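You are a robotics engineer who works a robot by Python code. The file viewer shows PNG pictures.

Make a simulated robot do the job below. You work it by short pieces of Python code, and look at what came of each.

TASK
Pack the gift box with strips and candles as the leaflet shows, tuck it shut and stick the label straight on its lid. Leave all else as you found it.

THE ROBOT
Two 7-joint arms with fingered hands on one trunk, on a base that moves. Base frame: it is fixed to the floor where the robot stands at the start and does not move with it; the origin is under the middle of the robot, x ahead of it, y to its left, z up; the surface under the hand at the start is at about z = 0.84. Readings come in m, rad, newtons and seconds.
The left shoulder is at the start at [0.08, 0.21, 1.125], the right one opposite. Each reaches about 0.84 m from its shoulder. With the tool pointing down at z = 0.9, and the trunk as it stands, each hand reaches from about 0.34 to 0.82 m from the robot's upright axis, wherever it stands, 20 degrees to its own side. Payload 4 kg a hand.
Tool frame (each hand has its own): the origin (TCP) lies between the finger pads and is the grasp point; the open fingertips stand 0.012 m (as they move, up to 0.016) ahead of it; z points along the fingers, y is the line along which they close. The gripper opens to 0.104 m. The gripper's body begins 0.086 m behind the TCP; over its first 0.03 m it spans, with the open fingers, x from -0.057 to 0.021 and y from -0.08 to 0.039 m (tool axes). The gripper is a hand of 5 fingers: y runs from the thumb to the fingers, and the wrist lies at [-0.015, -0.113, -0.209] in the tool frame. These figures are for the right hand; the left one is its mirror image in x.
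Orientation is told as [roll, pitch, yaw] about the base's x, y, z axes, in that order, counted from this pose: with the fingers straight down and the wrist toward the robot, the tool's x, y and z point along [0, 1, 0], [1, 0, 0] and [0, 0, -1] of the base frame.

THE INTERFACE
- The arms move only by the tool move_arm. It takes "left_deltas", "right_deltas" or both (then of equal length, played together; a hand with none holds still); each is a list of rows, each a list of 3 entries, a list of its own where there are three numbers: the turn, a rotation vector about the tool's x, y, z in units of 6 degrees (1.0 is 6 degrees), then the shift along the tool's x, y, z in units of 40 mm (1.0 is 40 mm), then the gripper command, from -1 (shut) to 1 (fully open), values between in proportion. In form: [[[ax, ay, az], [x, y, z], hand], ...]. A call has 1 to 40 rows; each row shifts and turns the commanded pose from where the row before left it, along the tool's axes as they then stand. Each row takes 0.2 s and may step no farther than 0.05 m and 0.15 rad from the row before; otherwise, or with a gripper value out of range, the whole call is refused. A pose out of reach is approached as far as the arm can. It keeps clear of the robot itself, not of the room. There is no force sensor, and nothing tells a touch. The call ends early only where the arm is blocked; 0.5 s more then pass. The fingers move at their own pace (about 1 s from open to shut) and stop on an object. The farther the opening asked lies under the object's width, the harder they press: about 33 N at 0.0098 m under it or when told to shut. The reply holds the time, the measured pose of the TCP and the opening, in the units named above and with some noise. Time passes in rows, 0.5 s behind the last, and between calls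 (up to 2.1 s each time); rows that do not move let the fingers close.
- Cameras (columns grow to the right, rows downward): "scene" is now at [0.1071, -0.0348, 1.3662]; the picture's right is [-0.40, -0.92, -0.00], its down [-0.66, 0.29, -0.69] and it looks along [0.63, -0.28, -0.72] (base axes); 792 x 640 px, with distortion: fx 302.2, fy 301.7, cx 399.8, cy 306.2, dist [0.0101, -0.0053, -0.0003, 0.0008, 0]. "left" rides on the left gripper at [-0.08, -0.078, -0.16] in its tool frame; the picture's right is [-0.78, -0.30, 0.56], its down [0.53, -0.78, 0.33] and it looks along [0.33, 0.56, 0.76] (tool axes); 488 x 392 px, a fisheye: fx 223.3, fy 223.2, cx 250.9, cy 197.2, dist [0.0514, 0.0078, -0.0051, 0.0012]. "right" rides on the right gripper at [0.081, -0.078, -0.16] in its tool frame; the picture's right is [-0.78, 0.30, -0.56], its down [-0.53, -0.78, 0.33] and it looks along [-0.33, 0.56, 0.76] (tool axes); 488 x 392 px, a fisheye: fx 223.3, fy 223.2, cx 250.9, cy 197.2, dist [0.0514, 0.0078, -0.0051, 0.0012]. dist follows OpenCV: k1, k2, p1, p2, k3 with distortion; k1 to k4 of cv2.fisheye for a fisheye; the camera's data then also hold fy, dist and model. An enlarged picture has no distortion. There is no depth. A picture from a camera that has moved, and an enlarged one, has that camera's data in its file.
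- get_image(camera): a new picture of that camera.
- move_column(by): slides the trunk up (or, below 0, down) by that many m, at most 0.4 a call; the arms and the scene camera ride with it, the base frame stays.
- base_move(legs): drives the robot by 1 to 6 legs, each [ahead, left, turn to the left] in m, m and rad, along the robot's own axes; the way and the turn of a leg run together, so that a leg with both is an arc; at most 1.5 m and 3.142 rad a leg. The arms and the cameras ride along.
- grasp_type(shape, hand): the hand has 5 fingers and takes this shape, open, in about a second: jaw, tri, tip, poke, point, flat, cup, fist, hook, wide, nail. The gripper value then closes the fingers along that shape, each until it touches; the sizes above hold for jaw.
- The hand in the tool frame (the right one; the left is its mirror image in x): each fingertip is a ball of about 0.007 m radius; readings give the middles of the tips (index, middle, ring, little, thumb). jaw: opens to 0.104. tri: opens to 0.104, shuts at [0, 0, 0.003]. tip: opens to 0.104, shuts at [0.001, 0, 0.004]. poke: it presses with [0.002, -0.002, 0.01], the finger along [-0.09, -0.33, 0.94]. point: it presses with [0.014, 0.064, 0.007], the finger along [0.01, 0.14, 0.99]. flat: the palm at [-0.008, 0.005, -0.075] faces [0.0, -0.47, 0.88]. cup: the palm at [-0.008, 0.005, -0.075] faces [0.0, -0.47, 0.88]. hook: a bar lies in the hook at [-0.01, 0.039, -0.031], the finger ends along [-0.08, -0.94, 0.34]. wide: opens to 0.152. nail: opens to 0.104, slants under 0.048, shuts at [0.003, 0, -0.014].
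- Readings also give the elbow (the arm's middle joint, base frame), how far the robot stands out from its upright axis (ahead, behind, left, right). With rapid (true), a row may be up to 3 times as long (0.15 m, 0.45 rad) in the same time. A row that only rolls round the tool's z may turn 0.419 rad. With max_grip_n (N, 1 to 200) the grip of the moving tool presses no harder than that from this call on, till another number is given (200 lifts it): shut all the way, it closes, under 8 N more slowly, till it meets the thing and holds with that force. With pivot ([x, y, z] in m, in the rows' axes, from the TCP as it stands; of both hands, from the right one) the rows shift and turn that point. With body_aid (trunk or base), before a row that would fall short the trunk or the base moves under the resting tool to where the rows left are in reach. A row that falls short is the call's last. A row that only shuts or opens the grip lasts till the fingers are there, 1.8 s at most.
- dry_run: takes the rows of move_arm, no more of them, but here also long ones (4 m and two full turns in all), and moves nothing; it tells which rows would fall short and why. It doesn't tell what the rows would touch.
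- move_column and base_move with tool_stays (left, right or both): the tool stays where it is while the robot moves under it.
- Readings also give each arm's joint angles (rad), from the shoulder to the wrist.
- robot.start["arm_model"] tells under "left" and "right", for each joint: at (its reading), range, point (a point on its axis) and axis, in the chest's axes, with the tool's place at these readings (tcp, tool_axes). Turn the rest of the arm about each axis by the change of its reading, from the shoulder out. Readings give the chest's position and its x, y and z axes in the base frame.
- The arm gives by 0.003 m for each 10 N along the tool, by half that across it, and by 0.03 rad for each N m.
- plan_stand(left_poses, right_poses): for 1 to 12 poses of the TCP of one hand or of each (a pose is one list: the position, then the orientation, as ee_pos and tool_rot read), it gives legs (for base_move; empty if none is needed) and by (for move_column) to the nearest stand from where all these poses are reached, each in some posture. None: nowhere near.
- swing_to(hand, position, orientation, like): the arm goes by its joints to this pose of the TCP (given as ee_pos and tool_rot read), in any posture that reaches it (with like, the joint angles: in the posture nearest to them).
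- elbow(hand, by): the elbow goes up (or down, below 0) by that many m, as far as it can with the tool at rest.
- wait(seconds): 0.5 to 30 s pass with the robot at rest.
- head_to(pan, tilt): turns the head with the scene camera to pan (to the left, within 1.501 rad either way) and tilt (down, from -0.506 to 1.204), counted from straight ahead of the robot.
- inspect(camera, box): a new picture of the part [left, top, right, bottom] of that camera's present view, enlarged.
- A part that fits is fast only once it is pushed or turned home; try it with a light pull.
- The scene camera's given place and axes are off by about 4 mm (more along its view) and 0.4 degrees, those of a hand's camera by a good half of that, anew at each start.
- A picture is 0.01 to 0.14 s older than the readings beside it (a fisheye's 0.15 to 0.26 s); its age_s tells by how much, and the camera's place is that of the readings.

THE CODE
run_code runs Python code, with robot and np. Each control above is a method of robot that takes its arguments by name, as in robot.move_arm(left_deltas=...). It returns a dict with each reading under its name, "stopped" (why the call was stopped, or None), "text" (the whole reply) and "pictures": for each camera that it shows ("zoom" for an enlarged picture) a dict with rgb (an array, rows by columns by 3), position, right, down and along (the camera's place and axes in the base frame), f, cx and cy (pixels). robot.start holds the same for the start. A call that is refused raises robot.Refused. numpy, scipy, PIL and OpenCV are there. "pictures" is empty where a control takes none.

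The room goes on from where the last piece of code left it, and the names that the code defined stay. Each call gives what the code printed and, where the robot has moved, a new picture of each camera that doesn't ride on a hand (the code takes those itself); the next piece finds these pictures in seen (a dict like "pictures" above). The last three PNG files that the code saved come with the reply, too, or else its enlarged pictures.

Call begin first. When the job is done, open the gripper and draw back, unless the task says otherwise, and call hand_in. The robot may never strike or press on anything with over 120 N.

Request:
begin()

```text
The code runs in /workdir/runs/start0.
clock: 0.0
left_ee_pos: [0.4217, -0.0736, 0.9531]
left_tool_rot: [0.002, 0.003, -0.002]
left_gripper_width: 0.1037
left_shape: jaw
left_fingertips: [[-0.0059, 0.0585, 0.0032], [0.0106, 0.0594, 0.0036], [0.0287, 0.06, -0.0008], [0.0422, 0.0564, -0.0184], [-0.0001, -0.0585, 0.0022]]
left_joint angles: [-0.942, 0.803, 0.098, 1.759, -0.607, -2.011, 0.438]
left_elbow: [0.1943, 0.0479, 0.9007]
right_ee_pos: [0.3806, -0.3848, 1.0237]
right_tool_rot: [0.002, 0.003, 0.001]
right_gripper_width: 0.1034
right_shape: jaw
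right_fingertips: [[0.0065, 0.0583, 0.0033], [-0.0103, 0.06, 0.0041], [-0.0278, 0.059, 0.0001], [-0.0431, 0.0573, -0.0186], [0.0005, -0.059, 0.0024]]
right_joint angles: [1.297, 1.077, -0.557, 2.018, 1.143, -2.012, 0.161]
right_elbow: [0.138, -0.4586, 0.9691]
trunk travel left (down, up): [-0.5, 0.34]
robot x, y, heading: [-0.0015, 0.0012, 0.0]
stands out: [0.498, 0.27, 0.3, 0.53]
chest position: [0.0018, -0.0014, 1.1247]
chest axes: [[1.0, 0.0, -0.0019], [0.0, 1.0, 0.0017], [0.0019, -0.0017, 1.0]]
head pan, tilt: [-0.41, 0.805]
at 0 s; pictures: scene
```

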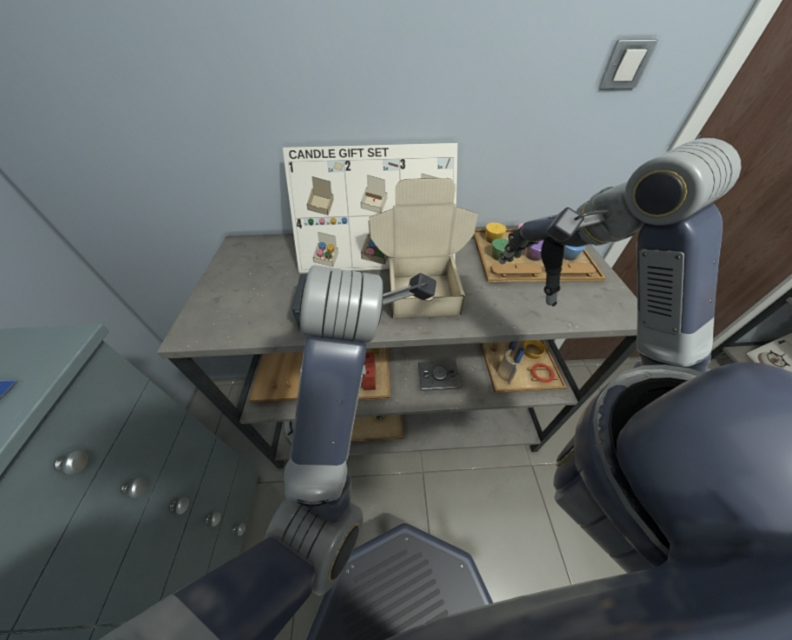

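```python
from PIL import Image
import json
print(robot.start.keys())
print(robot.start['arm_model'])
def save(p,name):
    Image.fromarray(np.asarray(p['rgb']).astype('uint8')).save(name)
r=robot.inspect(camera='scene',box=[275,135,475,285]); print(r.keys()); save(r['pictures']['zoom'],'z1.png'); print({k:v for k,v in r['pictures']['zoom'].items() if k!='rgb'}, r['pictures']['zoom']['rgb'].shape)
r=robot.get_image(camera='left'); save(r['pictures']['left'],'l.png');print({k:v for k,v in r['pictures']['left'].items() if k!='rgb'})
r=robot.get_image(camera='right'); save(r['pictures']['right'],'r.png')
```

```text
dict_keys(['stopped', 'text', 'clock', 'left_ee_pos', 'left_tool_rot', 'left_gripper_width', 'left_shape', 'left_fingertips', 'left_joint angles', 'left_elbow', 'right_ee_pos', 'right_tool_rot', 'right_gripper_width', 'right_shape', 'right_fingertips', 'right_joint angles', 'right_elbow', 'trunk travel left (down, up)', 'robot x, y, heading', 'stands out', 'chest position', 'chest axes', 'head pan, tilt', 'pictures', 'arm_model'])
{'left': {'at': [-0.94213, 0.80268, 0.09809, 1.75964, -0.60772, -2.01027, 0.43825], 'range': [[-1.8675, 1.8675], [-1.15192, 2.16421], [-2.56563, 2.56563], [0.03491, 2.56563], [-2.86234, 2.86234], [-2.00713, 2.00713], [-3.00197, 3.00197]], 'point': [[0.0777, 0.2121, 0.0699], [0.0779, 0.212, -0.0001], [0.116, 0.1595, -0.0625], [0.1954, 0.0471, -0.2224], [0.2233, 0.0237, -0.1313], [0.3041, -0.0542, 0.0391], [0.3464, -0.0543, -0.0167]], 'axis': [[-0.0019, 0.0017, 1.0], [-0.8089, -0.588, -0.0005], [-0.4243, 0.583, 0.6929], [-0.7651, -0.6401, 0.0701], [-0.3961, 0.382, -0.835], [-0.3383, -0.9061, -0.2541], [-0.604, 0.002, 0.797]], 'slides': [False, False, False, False, False, False, False], 'tcp': [0.4182, -0.0697, -0.1698], 'tool_axes': [[0.0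, 1.0, -0.0025], [1.0, 0.0, 0.0027], [0.0027, -0.0025, -1.0]]}, 'right': {'at': [1.29643, 1.07669, -0.55728, 2.0169, 1.14302, -2.01271, 0.16092], 'range': [[-1.8675, 1.8675], [-1.15192, 2.16421], [-2.56563, 2.56563], [0.03491, 2.56563], [-2.86234, 2.86234], [-2.00713, 2.00713], [-3.00197, 3.00197]], 'point': [[0.0777, -0.2079, 0.0706], [0.0779, -0.208, 0.0006], [0.0994, -0.2844, -0.0419], [0.1373, -0.4577, -0.1561], [0.1712, -0.4262, -0.0696], [0.2636, -0.3962, 0.1098], [0.3059, -0.3963, 0.054]], 'axis': [[0.0019, -0.0017, -1.0], [-0.9626, -0.2709, -0.0014], [0.2394, -0.8483, -0.4724], [-0.7499, -0.4706, 0.465], [0.4531, 0.1469, 0.8793], [0.1275, -0.9869, 0.0992], [0.6039, -0.0021, -0.7971]], 'slides': [False, False, False, False, False, False, False], 'tcp': [0.3776, -0.3817, -0.0992], 'tool_axes': [[0.0002, 1.0, -0.0025], [1.0, -0.0002, 0.0026], [0.0026, -0.0025, -1.0]]}}
dict_keys(['stopped', 'text', '3.96 times; it has an f, cx and cy of its own', 'pictures'])
{'position': array([ 0.1071, -0.0348,  1.3662]), 'right': array([-3.991e-01, -9.169e-01, -8.000e-04]), 'down': array([-0.6625,  0.289 , -0.691 ]), 'along': array([ 0.6339, -0.2752, -0.7228]), 'f': 1198.2, 'cx': 494.3, 'cy': 700.2, 'age_s': 0.037} (639, 792, 3)
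{'position': array([ 0.343 , -0.1549,  1.1128]), 'right': array([-0.2975, -0.7754, -0.5568]), 'down': array([-0.7768,  0.5358, -0.331 ]), 'along': array([ 0.5551,  0.3341, -0.7618]), 'f': 223.3, 'cx': 250.9, 'cy': 197.2, 'fy': 223.2, 'dist': array([ 0.0514,  0.0078, -0.0051,  0.0012]), 'model': 'fisheye', 'age_s': 0.2}
at 0 s; pictures: z1.png, l.png, r.png
```

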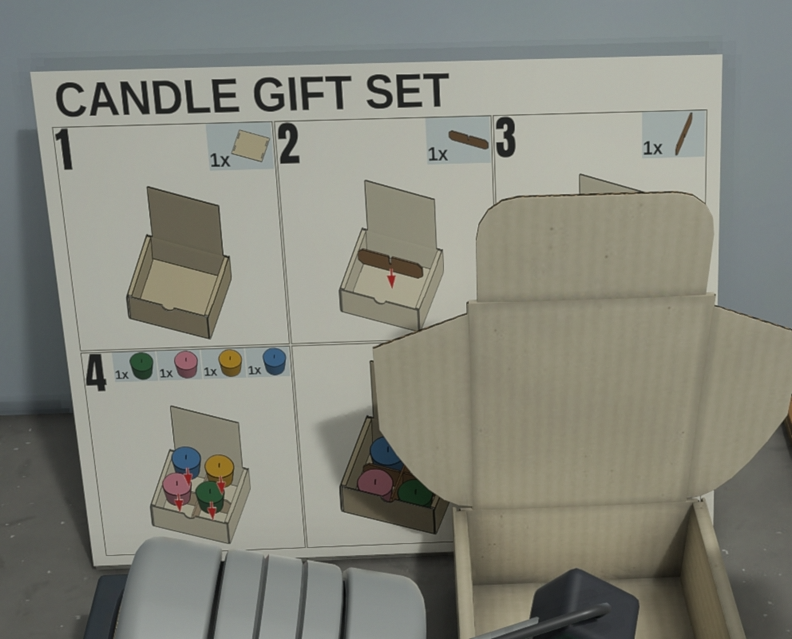

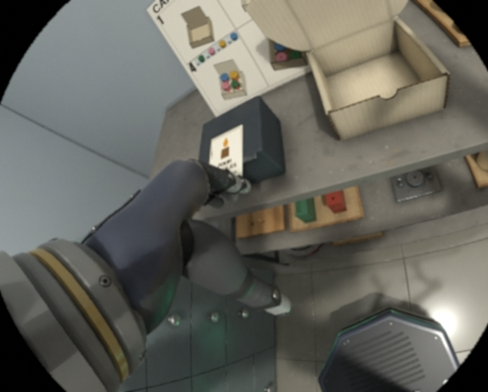

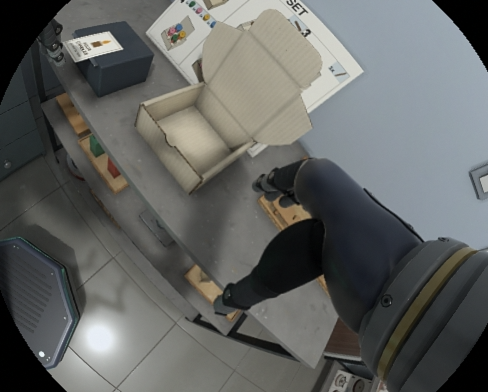

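```python
import cv2, time
from scipy.spatial.transform import Rotation as Rot
np.set_printoptions(precision=4,suppress=True,linewidth=160)
def zoom(cam,box,name):
    r=robot.inspect(camera=cam,box=[int(b) for b in box]); p=r['pictures']['zoom']; save(p,name); return p
z=zoom('scene',[465,205,615,305],'z1.png')
z=zoom('scene',[285,205,385,285],'z2.png')
z=zoom('scene',[335,145,435,225],'z3.png')
```

```text
at 0 s; pictures: z1.png, z2.png, z3.png
```

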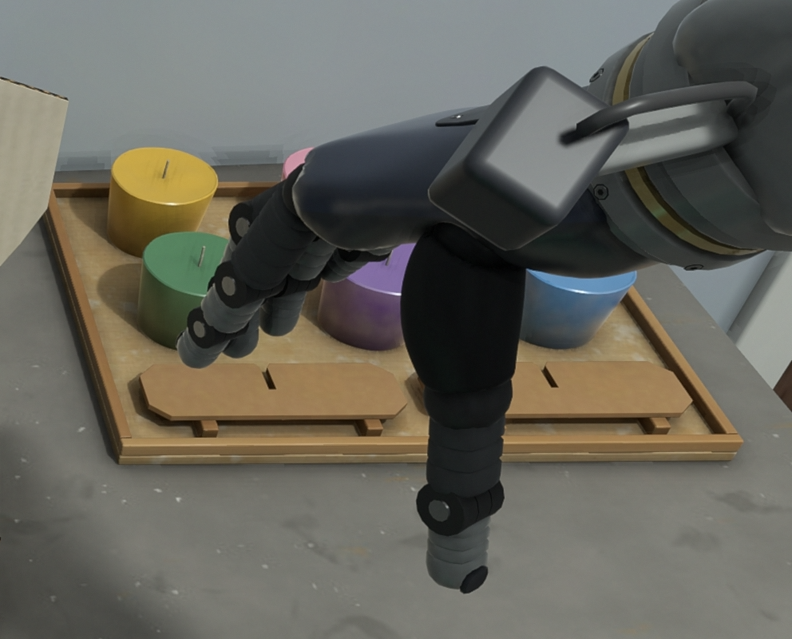

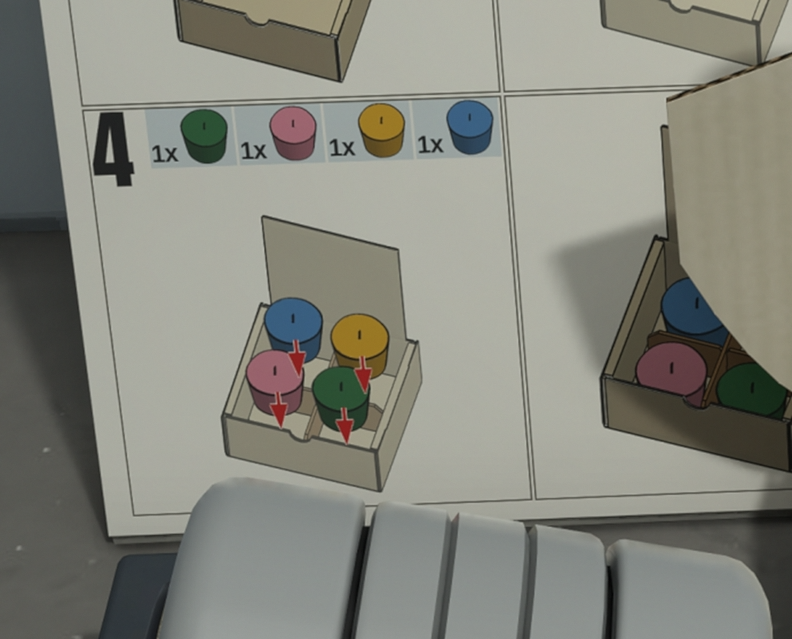

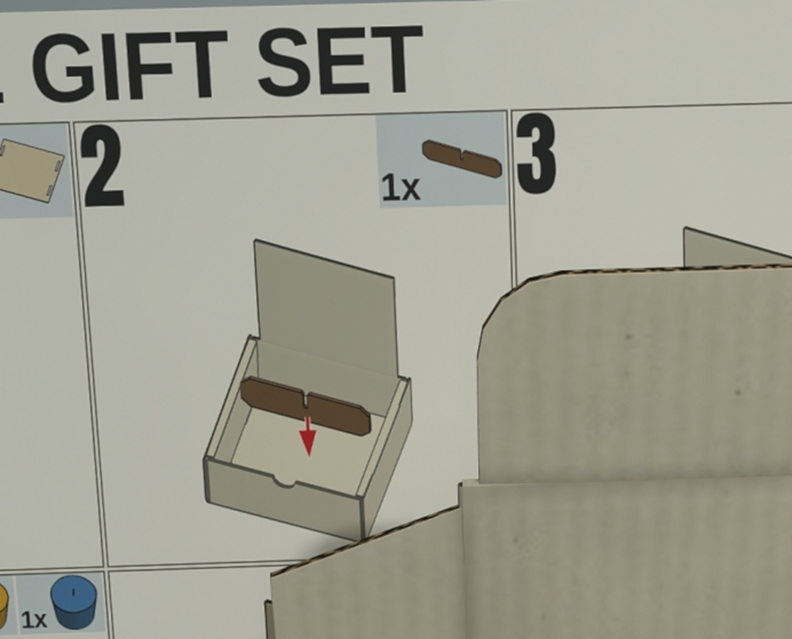

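```python
R0=np.array([[0,1,0],[1,0,0],[0,0,-1.]]).T
def rpy2R(rpy): return Rot.from_euler('xyz',rpy).as_matrix()@R0
def R2rpy(R): return Rot.from_matrix(R@R0.T).as_euler('xyz')
S={'last':robot.start}
CMD={}
GRIP={'left':1.0,'right':1.0}
def upd(r):
    if 'left_ee_pos' in r: S['last']=r
    return r
def meas(h):
    r=S['last']; return np.array(r[h+'_ee_pos']),rpy2R(r[h+'_tool_rot'])
def sync(h=None):
    for k in ([h] if h else ['left','right']): CMD[k]=meas(k)
sync()
def rows_between(p0,Ra,p1,Rb,g,step=0.03,rstep=0.12,n=None,g0=None):
    rv=Rot.from_matrix(Ra.T@Rb).as_rotvec()
    if n is None: n=max(1,int(np.ceil(max(np.linalg.norm(p1-p0)/step,np.linalg.norm(rv)/rstep)-1e-9)))
    rows=[];R=Ra.copy()
    for i in range(n):
        d=R.T@((p1-p0)/n)
        gg=g if g0 is None else g0+(g-g0)*(i+1)/n
        rows.append([list(map(float,rv/n/np.radians(6))),list(map(float,d/0.04)),float(gg)])
        R=R@Rot.from_rotvec(rv/n).as_matrix()
    return rows
def rep(h,r=None):
    r=r or S['last']
    p,R=meas(h)
    e=p-CMD[h][0]; er=Rot.from_matrix(R@CMD[h][1].T).as_rotvec()
    print(h,'pos',p,'rpy',np.array(r[h+'_tool_rot']),'w',r[h+'_gripper_width'],'err mm',np.round(e*1000,1),'erot deg',np.round(np.degrees(er),1),'stopped:',r.get('stopped'),'t',r['clock'])
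def go(h,p=None,R=None,g=None,step=0.03,rstep=0.12,n=None,quiet=False,**kw):
    p0,Ra=CMD[h]
    p=p0 if p is None else np.array(p,float)
    if R is None: R=Ra
    R=np.array(R,float)
    if R.shape==(3,): R=rpy2R(R)
    if g is not None: GRIP[h]=g
    rows=rows_between(p0,Ra,p,R,GRIP[h],step,rstep,n)
    for i in range(0,len(rows),40):
        r=upd(robot.move_arm(**{h+'_deltas':rows[i:i+40]},**kw))
        if r['stopped']: break
    CMD[h]=(p,R)
    if not quiet or r['stopped']: rep(h)
    if r['stopped']: print(r['text'][:600]); sync(h)
    return r
def dry(h,p,R=None,frm=None):
    p0,Ra=CMD[h]
    if R is None: R=Ra
    R=np.array(R,float)
    if R.shape==(3,): R=rpy2R(R)
    rows=rows_between(p0,Ra,np.array(p,float),R,GRIP[h],0.045,0.14)
    r=robot.dry_run(**{h+'_deltas':rows[:40]}); return r['text']
print(dry('left',[0.40,0.20,1.05]))
print(dry('right',[0.33,-0.55,1.10]))
```

```text
every row is in reach
left fingertips at the last pose, as now bent (base frame): [[0.456, 0.196, 1.047], [0.457, 0.213, 1.046], [0.458, 0.23, 1.05], [0.455, 0.245, 1.069], [0.339, 0.202, 1.048]]
every row is in reach
right fingertips at the last pose, as now bent (base frame): [[0.387, -0.543, 1.097], [0.388, -0.56, 1.096], [0.388, -0.577, 1.1], [0.386, -0.592, 1.119], [0.27, -0.549, 1.098]]
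at 0 s; pictures: scene
```

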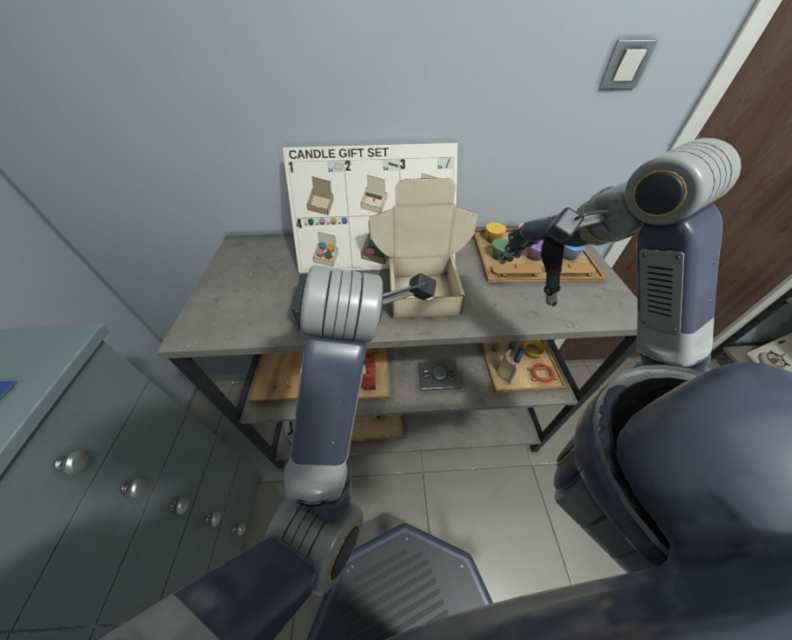

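```python
def camR(p): 
    M=np.array([p['right'],p['down'],p['along']],float).T
    u,s,vt=np.linalg.svd(M); return u@vt
def Kof(p): return np.array([[p['f'],0,p['cx']],[0,p.get('fy',p['f']),p['cy']],[0,0,1.]])
def ray(p,uv):
    uv=np.array(uv,float).reshape(-1,1,2)
    if 'dist' in p and p.get('model')=='fisheye':
        n=cv2.fisheye.undistortPoints(uv,Kof(p),np.array(p['dist'],float)[:4]).reshape(-1,2)
    elif 'dist' in p:
        n=cv2.undistortPoints(uv,Kof(p),np.array(p['dist'],float)).reshape(-1,2)
    else:
        n=(uv.reshape(-1,2)-[p['cx'],p['cy']])/p['f']
    d=np.c_[n,np.ones(len(n))]@camR(p).T
    return d/np.linalg.norm(d,axis=1,keepdims=True)
def onz(p,uv,z):
    d=ray(p,uv); o=np.array(p['position'],float)
    return np.squeeze(o+d*((z-o[2])/d[:,2])[:,None])
def proj(p,X):
    X=np.array(X,float).reshape(-1,3); c=(X-np.array(p['position']))@camR(p)
    if 'dist' in p and p.get('model')=='fisheye':
        r=np.hypot(c[:,0],c[:,1]); th=np.arctan2(r,c[:,2]); k=p['dist']
        td=th*(1+k[0]*th**2+k[1]*th**4+k[2]*th**6+k[3]*th**8)
        n=c[:,:2]/np.maximum(r,1e-9)[:,None]*td[:,None]
        return n*[p['f'],p.get('fy',p['f'])]+[p['cx'],p['cy']]
    elif 'dist' in p:
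        return cv2.projectPoints(c,np.zeros(3),np.zeros(3),Kof(p),np.array(p['dist'],float))[0].reshape(-1,2)
    return c[:,:2]/c[:,2:]*p['f']+[p['cx'],p['cy']]
def tri(obs):
    A=np.zeros((3,3));b=np.zeros(3);L=[]
    for p,uv in obs:
        d=ray(p,uv)[0];o=np.array(p['position'],float);M=np.eye(3)-np.outer(d,d);A+=M;b+=M@o;L.append((M,o))
    X=np.linalg.solve(A,b); return X,[round(1000*np.linalg.norm(M@(X-o)),1) for M,o in L]
sc0=seen['scene']; print({k:v for k,v in sc0.items() if k!='rgb'})
print('table',onz(sc0,[[158,352],[640,331],[225,235],[580,229]],0.84))
print('box front bottom',onz(sc0,[[392,318],[460,315]],0.84))
print('tray',onz(sc0,[[488,282],[604,280]],0.84))
print('leaflet',onz(sc0,[[299,274]],0.84))
```

```text
{'position': array([ 0.1071, -0.0348,  1.3662]), 'right': array([-0.3991, -0.9169, -0.0008]), 'down': array([-0.6625,  0.289 , -0.691 ]), 'along': array([ 0.6339, -0.2752, -0.7228]), 'f': 302.2, 'cx': 399.8, 'cy': 306.2, 'fy': 301.7, 'dist': array([ 0.0101, -0.0053, -0.0003,  0.0008,  0.    ]), 'model': 'radial', 'age_s': 0.037}
table [[ 0.6493  0.2837  0.84  ]
 [ 0.2854 -0.6931  0.84  ]
 [ 1.0662  0.1402  0.84  ]
 [ 0.651  -0.8932  0.84  ]]
box front bottom [[ 0.541  -0.2034  0.84  ]
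 [ 0.486  -0.3529  0.84  ]]
tray [[ 0.5568 -0.4805  0.84  ]
 [ 0.4423 -0.7614  0.84  ]]
leaflet [ 0.7863 -0.0351  0.84  ]
at 0 s; pictures: none, as the robot has not moved
```

```python
YAW=-0.355
RT=Rot.from_euler('z',YAW).as_matrix()
def W(u,v=None,z=None):
    a=np.array(u,float) if v is None else np.array([u,v,z],float)
    return a@RT.T
def T(p): return np.array(p,float)@RT
print(T(onz(sc0,[[105,327],[0,330]],0.9)),T(onz(sc0,[[105,327]],1.0)))
go('left',[0.42,-0.0736,1.03])
go('left',[0.42,0.22,1.05])
go('right',[0.30,-0.55,1.10],[0,0,-0.5])
```

```text
[[0.533  0.572  0.9   ]
 [0.5364 0.7783 0.9   ]] [0.4428 0.4503 1.    ]
left pos [ 0.4196 -0.0736  1.0293] rpy [ 0.002  0.003 -0.002] w 0.1037 err mm [-0.4  0.  -0.7] erot deg [0. 0. 0.] stopped: None t 1.7
left pos [0.4183 0.2233 1.0499] rpy [ 0.     0.003 -0.004] w 0.1037 err mm [-1.7  3.3 -0.1] erot deg [-0.1  0.  -0.1] stopped: None t 4.2
right pos [ 0.3    -0.5499  1.1011] rpy [-0.005 -0.004 -0.5  ] w 0.1034 err mm [0.  0.1 1.1] erot deg [-0.4 -0.1 -0. ] stopped: None t 6.7
at 7 s; pictures: scene
```

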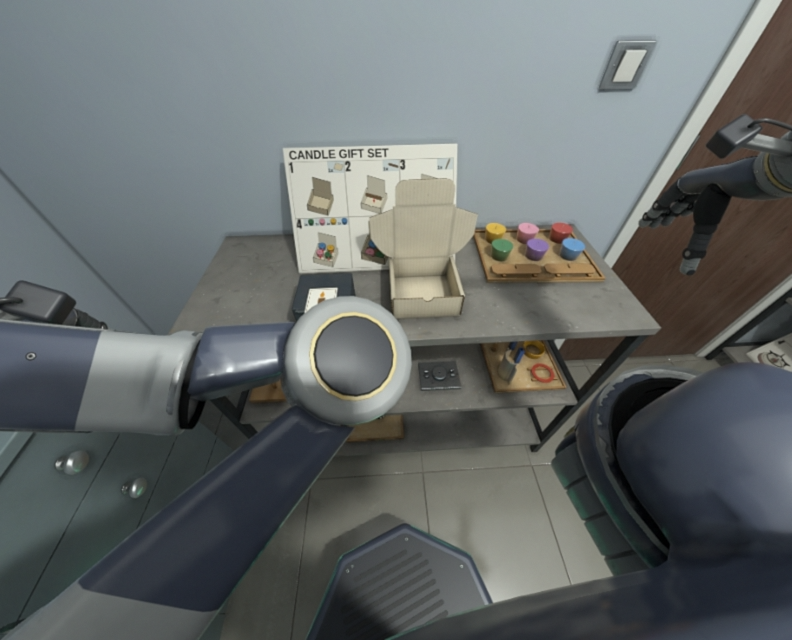

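```python
print(S['last']['text'])
sc1=seen['scene']
zt=zoom('scene',[468,200,612,300],'z1.png')
zb=zoom('scene',[340,170,500,330],'z2.png')
zl=zoom('scene',[280,255,380,335],'z3.png')
```

```text
clock: 6.7
left_ee_pos: [0.4184, 0.223, 1.0502]
left_tool_rot: [0.002, 0.003, -0.002]
left_gripper_width: 0.1037
left_shape: jaw
left_fingertips: [[-0.0059, 0.0585, 0.0032], [0.0106, 0.0594, 0.0036], [0.0287, 0.06, -0.0008], [0.0422, 0.0564, -0.0184], [-0.0001, -0.0585, 0.0022]]
left_joint angles: [-0.922, 1.712, 1.031, 2.108, -1.367, -1.716, -1.14]
left_elbow: [0.2481, -0.0369, 1.1565]
right_ee_pos: [0.3, -0.5499, 1.1011]
right_tool_rot: [-0.005, -0.004, -0.5]
right_gripper_width: 0.1034
right_shape: jaw
right_fingertips: [[0.0065, 0.0583, 0.0033], [-0.0103, 0.06, 0.0041], [-0.0278, 0.059, 0.0001], [-0.0431, 0.0573, -0.0186], [0.0005, -0.059, 0.0024]]
right_joint angles: [1.716, 1.401, -0.586, 1.702, 1.241, -1.929, 0.192]
right_elbow: [0.0293, -0.4967, 1.0577]
right joints allow a turn about the tool's z of: [1.047, -1.571]
trunk travel left (down, up): [-0.5, 0.34]
robot x, y, heading: [-0.0015, 0.0012, 0.0]
stands out: [0.494, 0.27, 0.299, 0.625]
chest position: [0.0019, -0.001, 1.1254]
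chest axes: [[1.0, 0.0, -0.0016], [0.0, 1.0, 0.0017], [0.0016, -0.0017, 1.0]]
head pan, tilt: [-0.41, 0.805]
at 7 s; pictures: z1.png, z2.png, z3.png
```

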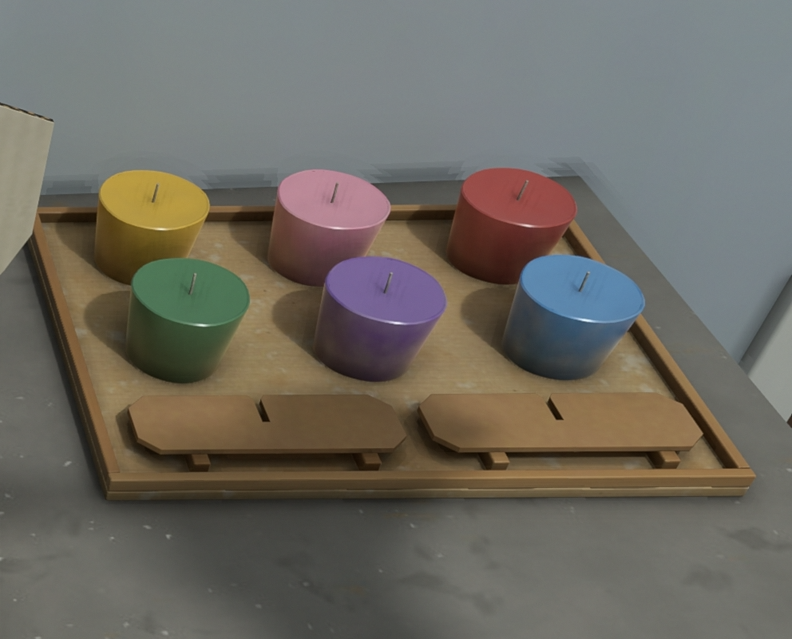

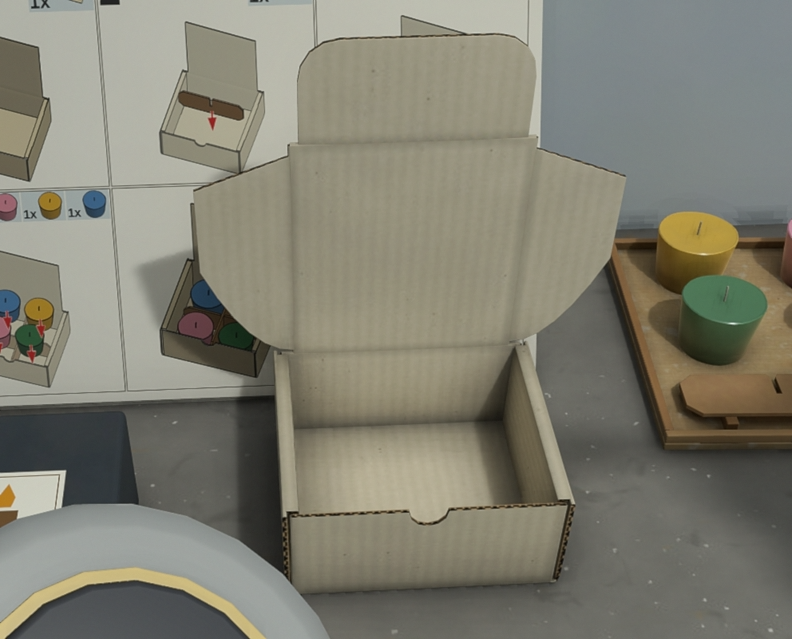

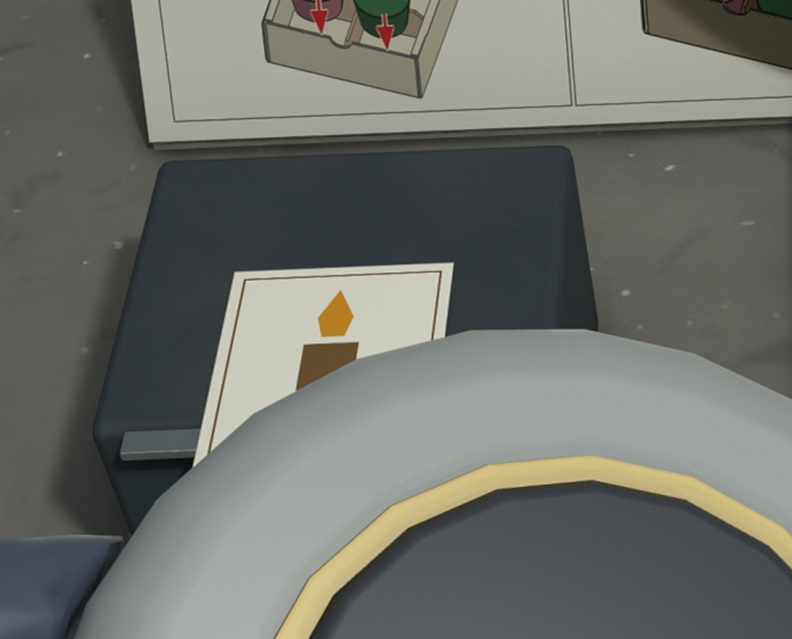

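```python
from scipy.optimize import least_squares
AM=robot.start['arm_model']
def chest(r=None):
    r=r or S['last']; return np.array(r['chest position']),np.array(r['chest axes']).T
def fk_c(h,q):
    m=AM[h]; R=np.eye(3); t=np.zeros(3); pts=[]
    for i in range(7):
        a=np.array(m['axis'][i]); a=a/np.linalg.norm(a); p=np.array(m['point'][i])
        pts.append(R@p+t)
        Ri=Rot.from_rotvec(a*(q[i]-m['at'][i])).as_matrix()
        t=R@(p-Ri@p)+t; R=R@Ri
    return R@np.array(m['tcp'])+t, R@np.array(m['tool_axes']).T, np.array(pts)
def fk(h,q,ch=None):
    c,Rc=ch or chest(); p,R,pts=fk_c(h,q); return c+Rc@p,Rc@R,c+pts@Rc.T
for h in ['left','right']:
    p,R,pts=fk(h,S['last'][h+'_joint angles']); print(h,p,R2rpy(R),meas(h)[0],pts[3],S['last'][h+'_elbow'])
def ik(h,p,R,q0,ch=None,w=0.002,marg=0.03):
    rg=np.array(AM[h]['range']); lo=rg[:,0]+marg; hi=rg[:,1]-marg
    q0=np.clip(q0,lo+1e-4,hi-1e-4)
    def f(q):
        a,B,_=fk(h,q,ch); return np.r_[a-p,0.2*Rot.from_matrix(B@R.T).as_rotvec(),w*(q-q0)]
    s=least_squares(f,q0,bounds=(lo,hi),max_nfev=60)
    return s.x,np.linalg.norm(s.fun[:3]),np.linalg.norm(s.fun[3:6])/0.2
def iks(h,p,R,n=14,ch=None,show=True,seed=0):
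    rg=np.array(AM[h]['range']); rng=np.random.default_rng(seed); out=[]
    for i in range(n):
        q,e,er=ik(h,np.array(p),R,rng.uniform(rg[:,0],rg[:,1])*0.8,ch,w=0.0005)
        if e<0.002 and er<0.01:
            mg=np.min(np.minimum(q-rg[:,0],rg[:,1]-q)); out.append((mg,q,fk(h,q,ch)[2][3]))
    out.sort(key=lambda a:-a[0])
    if show:
        for mg,q,e in out: print(' margin %.2f'%mg,np.round(q,2),'elbow',np.round(e,2))
    return out
t0=time.time()
o=iks('left',[0.42,0.22,1.05],rpy2R([0,0,0])); print(time.time()-t0)
```

```text
left [0.4159 0.2252 1.0502] [ 0.0011  0.0009 -0.0002] [0.4184 0.223  1.0502] [ 0.2464 -0.0373  1.1576] [0.2481, -0.0369, 1.1565]
right [ 0.2977 -0.5472  1.1021] [-0.0038 -0.0074 -0.5027] [ 0.3    -0.5499  1.1011] [ 0.0264 -0.4973  1.0584] [0.0293, -0.4967, 1.0577]
 margin 0.33 [-1.01  1.83  1.1   2.1  -1.44 -1.56 -1.14] elbow [ 0.22 -0.05  1.19]
 margin 0.28 [-1.04  1.89  1.13  2.1   1.66  1.5   2.  ] elbow [ 0.21 -0.05  1.21]
 margin 0.19 [ 1.02  1.52 -0.91  2.1   1.29 -1.82  0.9 ] elbow [0.22 0.47 1.1 ]
 margin 0.15 [ 0.99  1.48 -0.88  2.1  -1.88  1.86 -2.25] elbow [0.23 0.47 1.09]
 margin 0.03 [ 0.91  1.39 -0.8   2.1   1.17 -1.98  0.84] elbow [0.25 0.45 1.06]
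 margin 0.03 [-1.15  2.13  1.24  2.1  -1.63 -1.24 -1.15] elbow [ 0.17 -0.03  1.28]
 margin 0.03 [ 0.91  1.39 -0.8   2.1   1.17 -1.98  0.84] elbow [0.25 0.45 1.06]
 margin 0.03 [ 1.36  2.13 -1.24  2.1  -1.44  1.13 -2.19] elbow [0.12 0.47 1.28]
 margin 0.03 [ 1.36  2.13 -1.24  2.1  -1.44  1.13 -2.19] elbow [0.12 0.47 1.28]
1.1216933727264404
at 7 s; pictures: none, as the robot has not moved
```

```python
print(T(onz(sc0,[[243,560],[258,470]],0.0)))
for z in (0.7,0.8,0.9,1.0): print(z,T(onz(sc0,[[105,327],[0,470]],z)).ravel())
def swing(h,p,R,like=None):
    R=np.array(R,float)
    if R.shape==(3,): R=rpy2R(R)
    kw={} if like is None else {'like':[float(x) for x in like]}
    r=upd(robot.swing_to(hand=h,position=[float(x) for x in p],orientation=[float(x) for x in R2rpy(R)],**kw))
    CMD[h]=(np.array(p,float),R); rep(h); print(r[h+'_joint angles'],r[h+'_elbow']); return r
o=iks('left',[0.42,0.18,1.12],rpy2R([0,0,0]))
```

```text
[[0.2317 0.5434 0.    ]
 [0.5176 0.5676 0.    ]]
0.7 [0.7134 0.8154 0.7    0.3368 0.8004 0.7   ]
0.8 [0.6232 0.6937 0.8    0.3031 0.6809 0.8   ]
0.9 [0.533  0.572  0.9    0.2694 0.5615 0.9   ]
1.0 [0.4428 0.4503 1.     0.2358 0.442  1.    ]
 margin 0.27 [-1.12  1.9   0.9   1.94 -1.62 -1.66 -0.92] elbow [ 0.19 -0.06  1.21]
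 margin 0.11 [-1.25  2.06  0.98  1.94  1.39  1.46  2.24] elbow [ 0.15 -0.05  1.26]
 margin 0.08 [ 0.85  1.75 -0.8   1.94 -1.71  1.92 -2.13] elbow [0.27 0.44 1.17]
 margin 0.03 [ 1.16  2.13 -1.02  1.94 -1.38  1.44 -2.14] elbow [0.17 0.46 1.28]
 margin 0.03 [ 1.16  2.13 -1.02  1.94 -1.38  1.44 -2.14] elbow [0.17 0.46 1.28]
 margin 0.03 [ 0.81  1.71 -0.77  1.94  1.39 -1.98  1.01] elbow [0.28 0.44 1.15]
 margin 0.03 [ 0.81  1.71 -0.77  1.94  1.39 -1.98  1.01] elbow [0.28 0.44 1.15]
 margin 0.03 [ 0.81  1.71 -0.77  1.94  1.39 -1.98  1.01] elbow [0.28 0.44 1.15]
 margin 0.03 [-1.31  2.13  1.02  1.94 -1.82 -1.37 -0.88] elbow [ 0.13 -0.04  1.28]
at 7 s; pictures: none, as the robot has not moved
```

```python
r=swing('left',[0.42,0.22,1.05],[0,0,0],like=[1.02,1.52,-0.91,2.1,1.29,-1.82,0.9])
r=upd(robot.head_to(pan=-1.3,tilt=0.7)); print(r['pictures'].keys()); save(robot.get_image(camera='scene')['pictures']['scene'],'a.png')
r=upd(robot.head_to(pan=-0.41,tilt=0.805))
```

```text
Traceback (most recent call last):
  File "code9", line 2, in <module>
    r=swing('left',[0.42,0.22,1.05],[0,0,0],like=[1.02,1.52,-0.91,2.1,1.29,-1.82,0.9])
  File "code8", line 8, in swing
    r=upd(robot.swing_to(hand=h,position=[float(x) for x in p],orientation=[float(x) for x in R2rpy(R)],**kw))
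          ~~~~~~~~~~~~~~^^^^^^^^^^^^^^^^^^^^^^^^^^^^^^^^^^^^^^^^^^^^^^^^^^^^^^^^^^^^^^^^^^^^^^^^^^^^^^^^^^^^^
Refused: it found no way there; nothing moved
at 7 s; pictures: scene
```

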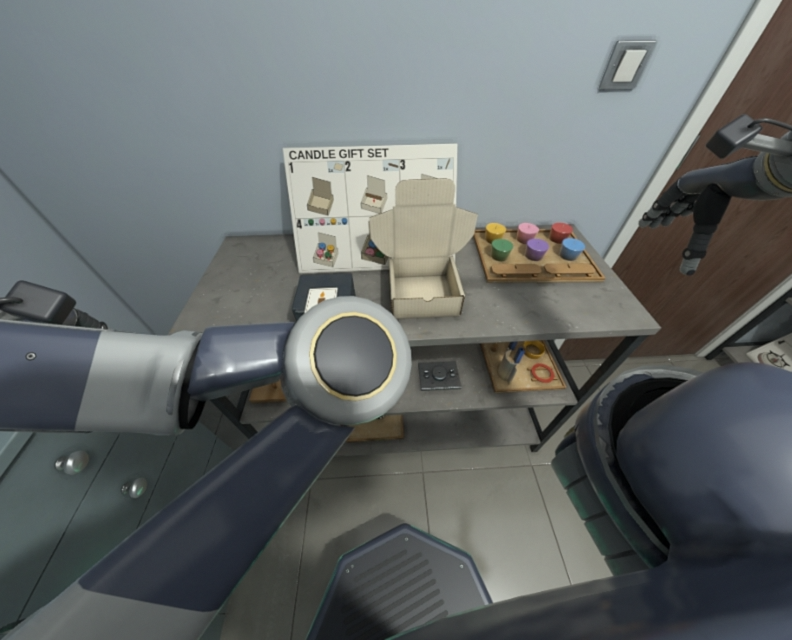

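```python
o=iks('left',[0.48,0.22,1.12],rpy2R([0,-0.7,0]),n=20)
q,e,er=ik('left',np.array([0.48,0.22,1.12]),rpy2R([0,-0.7,0]),np.array([0.2,0.4,-0.2,2.1,0.1,-1.0,0.1])); print(q,e,er)
r=swing('left',[0.48,0.22,1.12],[0,-0.7,0],like=q)
```

```text
margin 0.23 [-0.91  1.42  1.03  2.34 -0.53 -1.58 -1.07] elbow [ 0.25 -0.03  1.07]
 margin 0.23 [ 1.38  1.84 -1.22  2.34 -2.41  1.05 -1.77] elbow [0.12 0.5  1.2 ]
 margin 0.23 [ 0.93  1.11 -0.78  2.34 -2.61  1.58 -2.47] elbow [0.23 0.43 0.98]
 margin 0.23 [ 1.    1.18 -0.86  2.34  0.58 -1.53  0.75] elbow [0.21 0.45 1.  ]
 margin 0.23 [ 1.08  1.27 -0.93  2.34  0.62 -1.46  0.85] elbow [0.2  0.47 1.03]
 margin 0.22 [ 0.34  0.84 -0.2   2.34  0.23 -1.79  0.15] elbow [0.28 0.28 0.91]
 margin 0.21 [ 1.42  1.95 -1.25  2.34 -2.41  0.97 -1.66] elbow [0.1  0.49 1.23]
 margin 0.21 [-0.48  0.98  0.6   2.34 -0.21 -1.8  -0.51] elbow [0.29 0.09 0.94]
 margin 0.20 [ 0.25  0.83 -0.11  2.34  0.19 -1.8   0.09] elbow [0.28 0.26 0.91]
 margin 0.18 [-0.18  0.86  0.31  2.34 -0.03 -1.83 -0.24] elbow [0.29 0.17 0.92]
 margin 0.03 [ 0.49  0.87 -0.35  2.34 -2.83  1.76 -2.87] elbow [0.27 0.32 0.92]
[ 0.276   0.8323 -0.1411  2.3382  0.204  -1.7998  0.1097] 2.5690034635852545e-05 0.00015879579913165762
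left pos [0.4797 0.2208 1.1205] rpy [ 0.004 -0.701 -0.002] w 0.1037 err mm [-0.3  0.8  0.5] erot deg [ 0.2 -0.1  0. ] stopped: None t 12.1
[1.274, 1.588, -1.105, 2.34, 0.716, -1.239, 1.14] [0.1498, 0.5012, 1.1204]
at 12 s; pictures: scene
```

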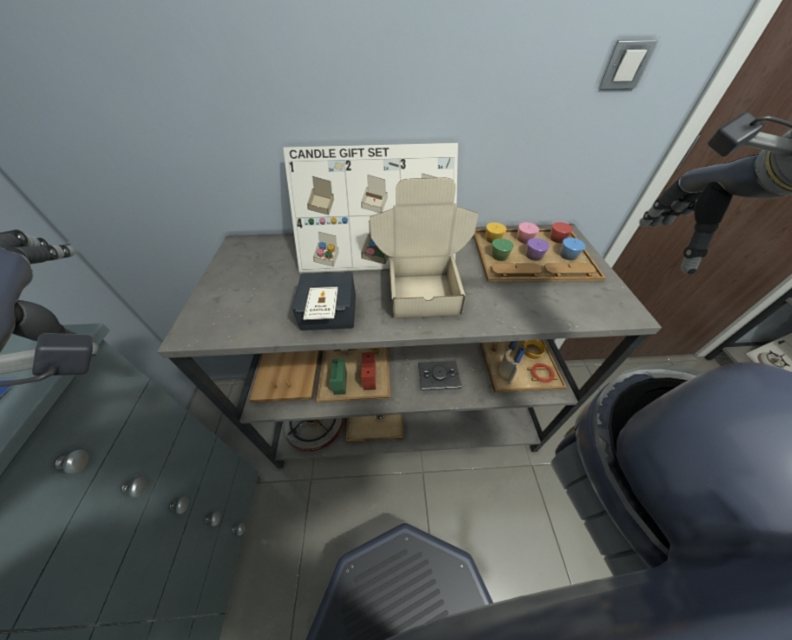

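```python
V={}
V['a_full']=seen['scene']
V['a_box']=zoom('scene',[340,170,500,330],'z2.png')
V['a_tray']=zoom('scene',[468,200,612,300],'z0.png')
V['a_label']=zoom('scene',[275,255,385,345],'z3.png')
V['a_boxlow']=zoom('scene',[370,240,490,330],'z0.png')
r=upd(robot.head_to(pan=-1.35,tilt=0.8)); save(robot.get_image(camera='scene')['pictures']['scene'],'a.png')
r=upd(robot.head_to(pan=-0.41,tilt=0.805))
```

```text
at 15 s; pictures: scene, z3.png, z0.png, a.png
```

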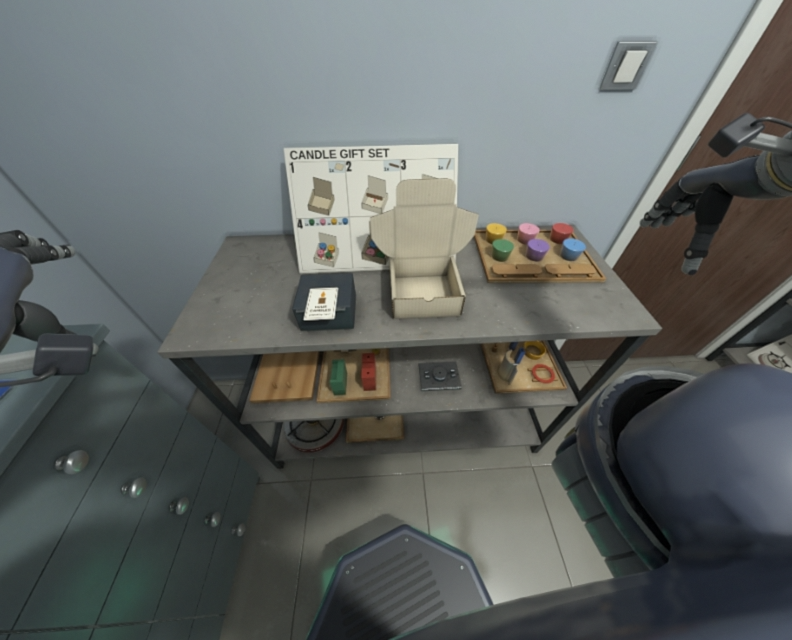

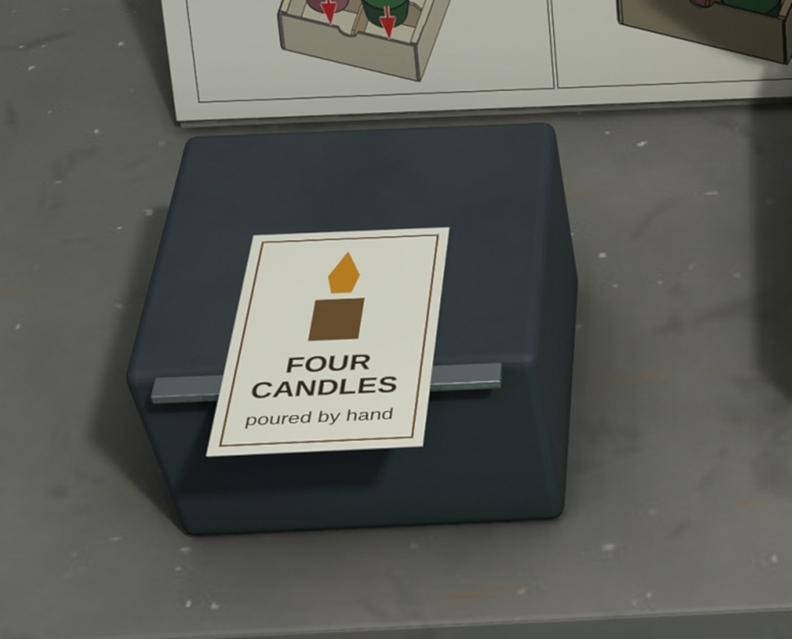

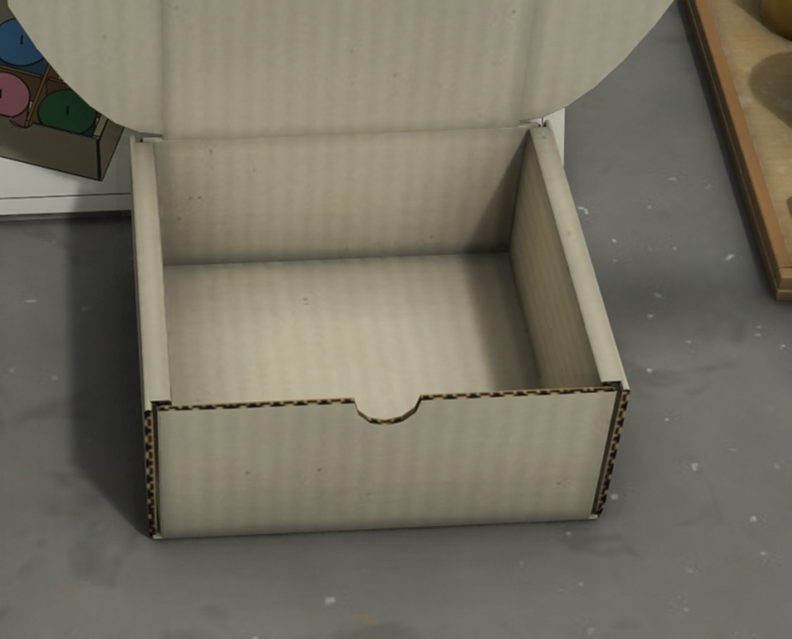

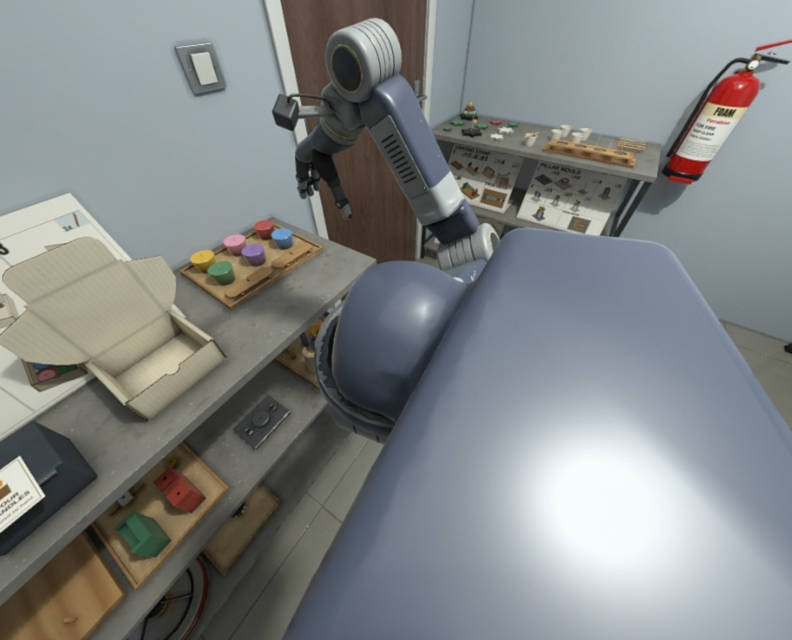

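```python
def base(legs,**kw):
    r=upd(robot.base_move(legs=[[float(x) for x in l] for l in legs],**kw)); sync(); print(r['robot x, y, heading'],r['stopped'],r['stands out']); return r
def column(by,**kw):
    r=upd(robot.move_column(by=float(by),**kw)); sync(); print(r['chest position'],r['stopped']); return r
def head(pan,tilt): return upd(robot.head_to(pan=float(pan),tilt=float(tilt)))
def pic(cam,name=None):
    p=robot.get_image(camera=cam)['pictures'][cam]
    if name: save(p,name)
    return p
column(0.2)
base([[0,0,YAW],[0.10,-0.15,0]])
head(0,0.85)
```

```text
[0.0022, -0.0015, 1.3241] None
[0.0405, -0.1779, -0.354] None [0.537, 0.27, 0.567, 0.626]
at 23 s; pictures: scene
```

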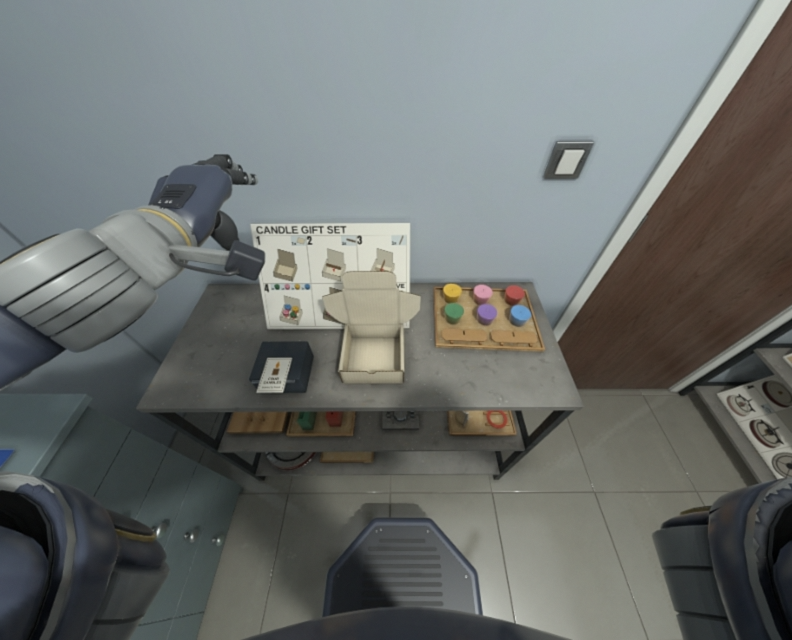

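```python
V['b_full']=seen['scene']
V['b_box']=zoom('scene',[305,265,440,395],'z2.png')
V['b_tray']=zoom('scene',[425,268,555,368],'z0.png')
V['b_label']=zoom('scene',[235,325,335,405],'z3.png')
z=zoom('scene',[315,220,425,310],'z1.png')
save(V['b_box'],'z2.png');save(V['b_tray'],'z0.png')
```

```text
at 23 s; pictures: z1.png, z2.png, z0.png
```

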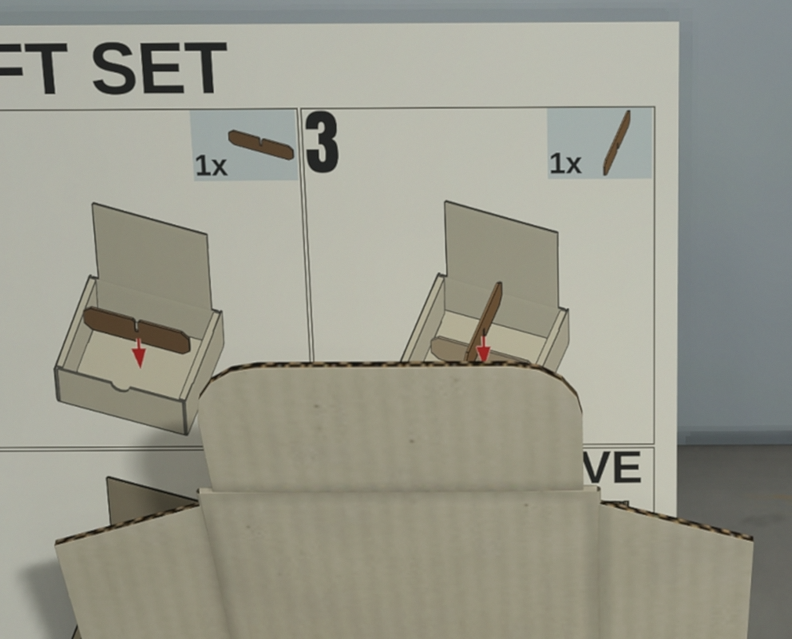

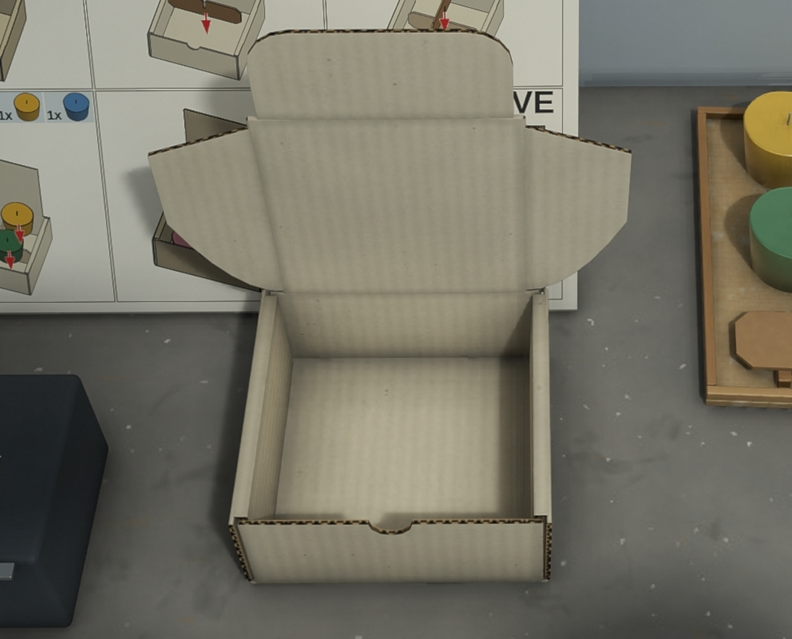

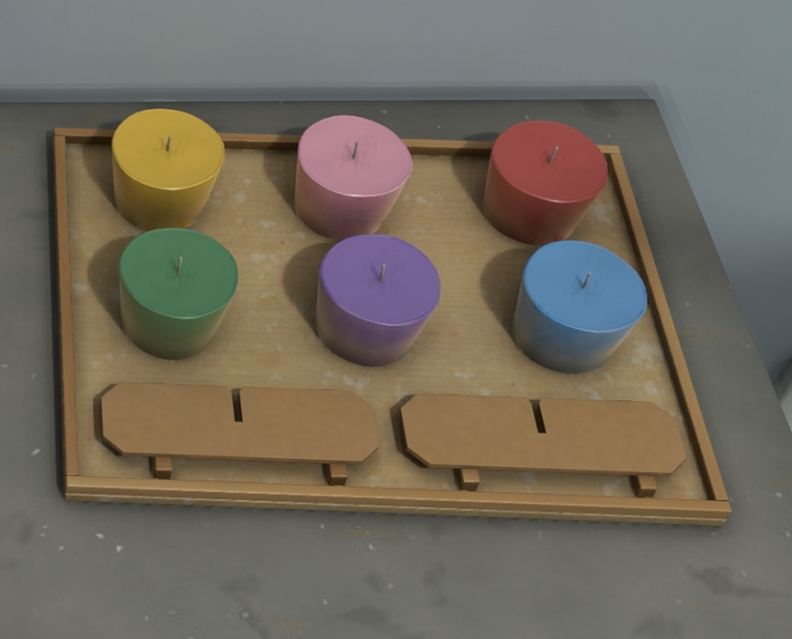

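```python
def TT(name,obs):
    X,e=tri(obs); print(name,T(X),e); return T(X)
A=V['a_box'];B=V['b_box'];AL=V['a_boxlow']
TT('front bot L',[(AL,(152,538)),(B,(250,582))])
TT('front bot R',[(AL,(600,518)),(B,(549,581))])
TT('front top L',[(AL,(147,410)),(B,(230,525))])
TT('front top R',[(AL,(629,390)),(B,(551,524))])
TT('back top L',[(AL,(131,139)),(B,(262,291))])
TT('back top R',[(AL,(550,125)),(B,(547,291))])
TT('floor back R',[(AL,(510,252)),(B,(528,357))])
TT('lid top L',[(A,(289,144)),(B,(247,118))])
TT('lid top R',[(A,(537,136)),(B,(524,118))])
TT('wing L',[(A,(194,190)),(B,(148,154))])
TT('wing R',[(A,(626,177)),(B,(632,152))])
TT('flap top',[(A,(415,35)),(B,(380,31))])
A=V['a_tray'];B=V['b_tray']
for n,a,b in [('yellow',(154,202),(168,151)),('pink',(333,202),(355,159)),('red',(521,199),(552,163)),('green',(192,293),(179,277)),('purple',(387,292),(381,282)),('blue',(582,291),(586,289)),
  ('slot1 end',(266,422),(238,422)),('slot2 end',(560,420),(542,433)),('tray FL bot',(108,499),(66,499)),('tray FR top',(756,477),(731,509))]:
    TT(n,[(A,a),(B,b)])
A=V['a_label'];B=V['b_label']; save(B,'z3.png')
```

```text
front bot L [ 0.5773 -0.0041  0.8395] [np.float64(0.1), np.float64(0.1)]
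front bot R [ 0.5764 -0.1624  0.8414] [np.float64(0.4), np.float64(0.4)]
front top L [ 0.5749 -0.0036  0.905 ] [np.float64(0.1), np.float64(0.1)]
front top R [ 0.5746 -0.1625  0.906 ] [np.float64(0.0), np.float64(0.0)]
back top L [ 0.7205 -0.0028  0.9052] [np.float64(0.4), np.float64(0.4)]
back top R [ 0.72   -0.1621  0.9055] [np.float64(0.4), np.float64(0.4)]
floor back R [ 0.7154 -0.152   0.8475] [np.float64(1.2), np.float64(1.2)]
lid top L [ 0.7222 -0.0135  1.0417] [np.float64(0.0), np.float64(0.0)]
lid top R [ 0.7207 -0.1493  1.0431] [np.float64(0.2), np.float64(0.2)]
wing L [0.7223 0.04   1.0157] [np.float64(0.1), np.float64(0.1)]
wing R [ 0.7233 -0.2039  1.0156] [np.float64(0.2), np.float64(0.2)]
flap top [ 0.7261 -0.0811  1.0968] [np.float64(2.0), np.float64(2.0)]
yellow [ 0.8701 -0.317   0.8834] [np.float64(0.2), np.float64(0.2)]
pink [ 0.8638 -0.4112  0.884 ] [np.float64(0.1), np.float64(0.1)]
red [ 0.8592 -0.5099  0.8854] [np.float64(0.3), np.float64(0.3)]
green [ 0.7843 -0.3119  0.8855] [np.float64(0.1), np.float64(0.1)]
purple [ 0.7814 -0.4086  0.8847] [np.float64(0.3), np.float64(0.3)]
blue [ 0.7773 -0.5057  0.8843] [np.float64(0.2), np.float64(0.2)]
slot1 end [ 0.7205 -0.3363  0.8553] [np.float64(0.3), np.float64(0.3)]
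slot2 end [ 0.7132 -0.4769  0.8562] [np.float64(0.4), np.float64(0.4)]
tray FL bot [ 0.6888 -0.2548  0.8383] [np.float64(0.5), np.float64(0.5)]
tray FR top [ 0.6748 -0.5554  0.8501] [np.float64(1.0), np.float64(1.0)]
at 23 s; pictures: z3.png
```

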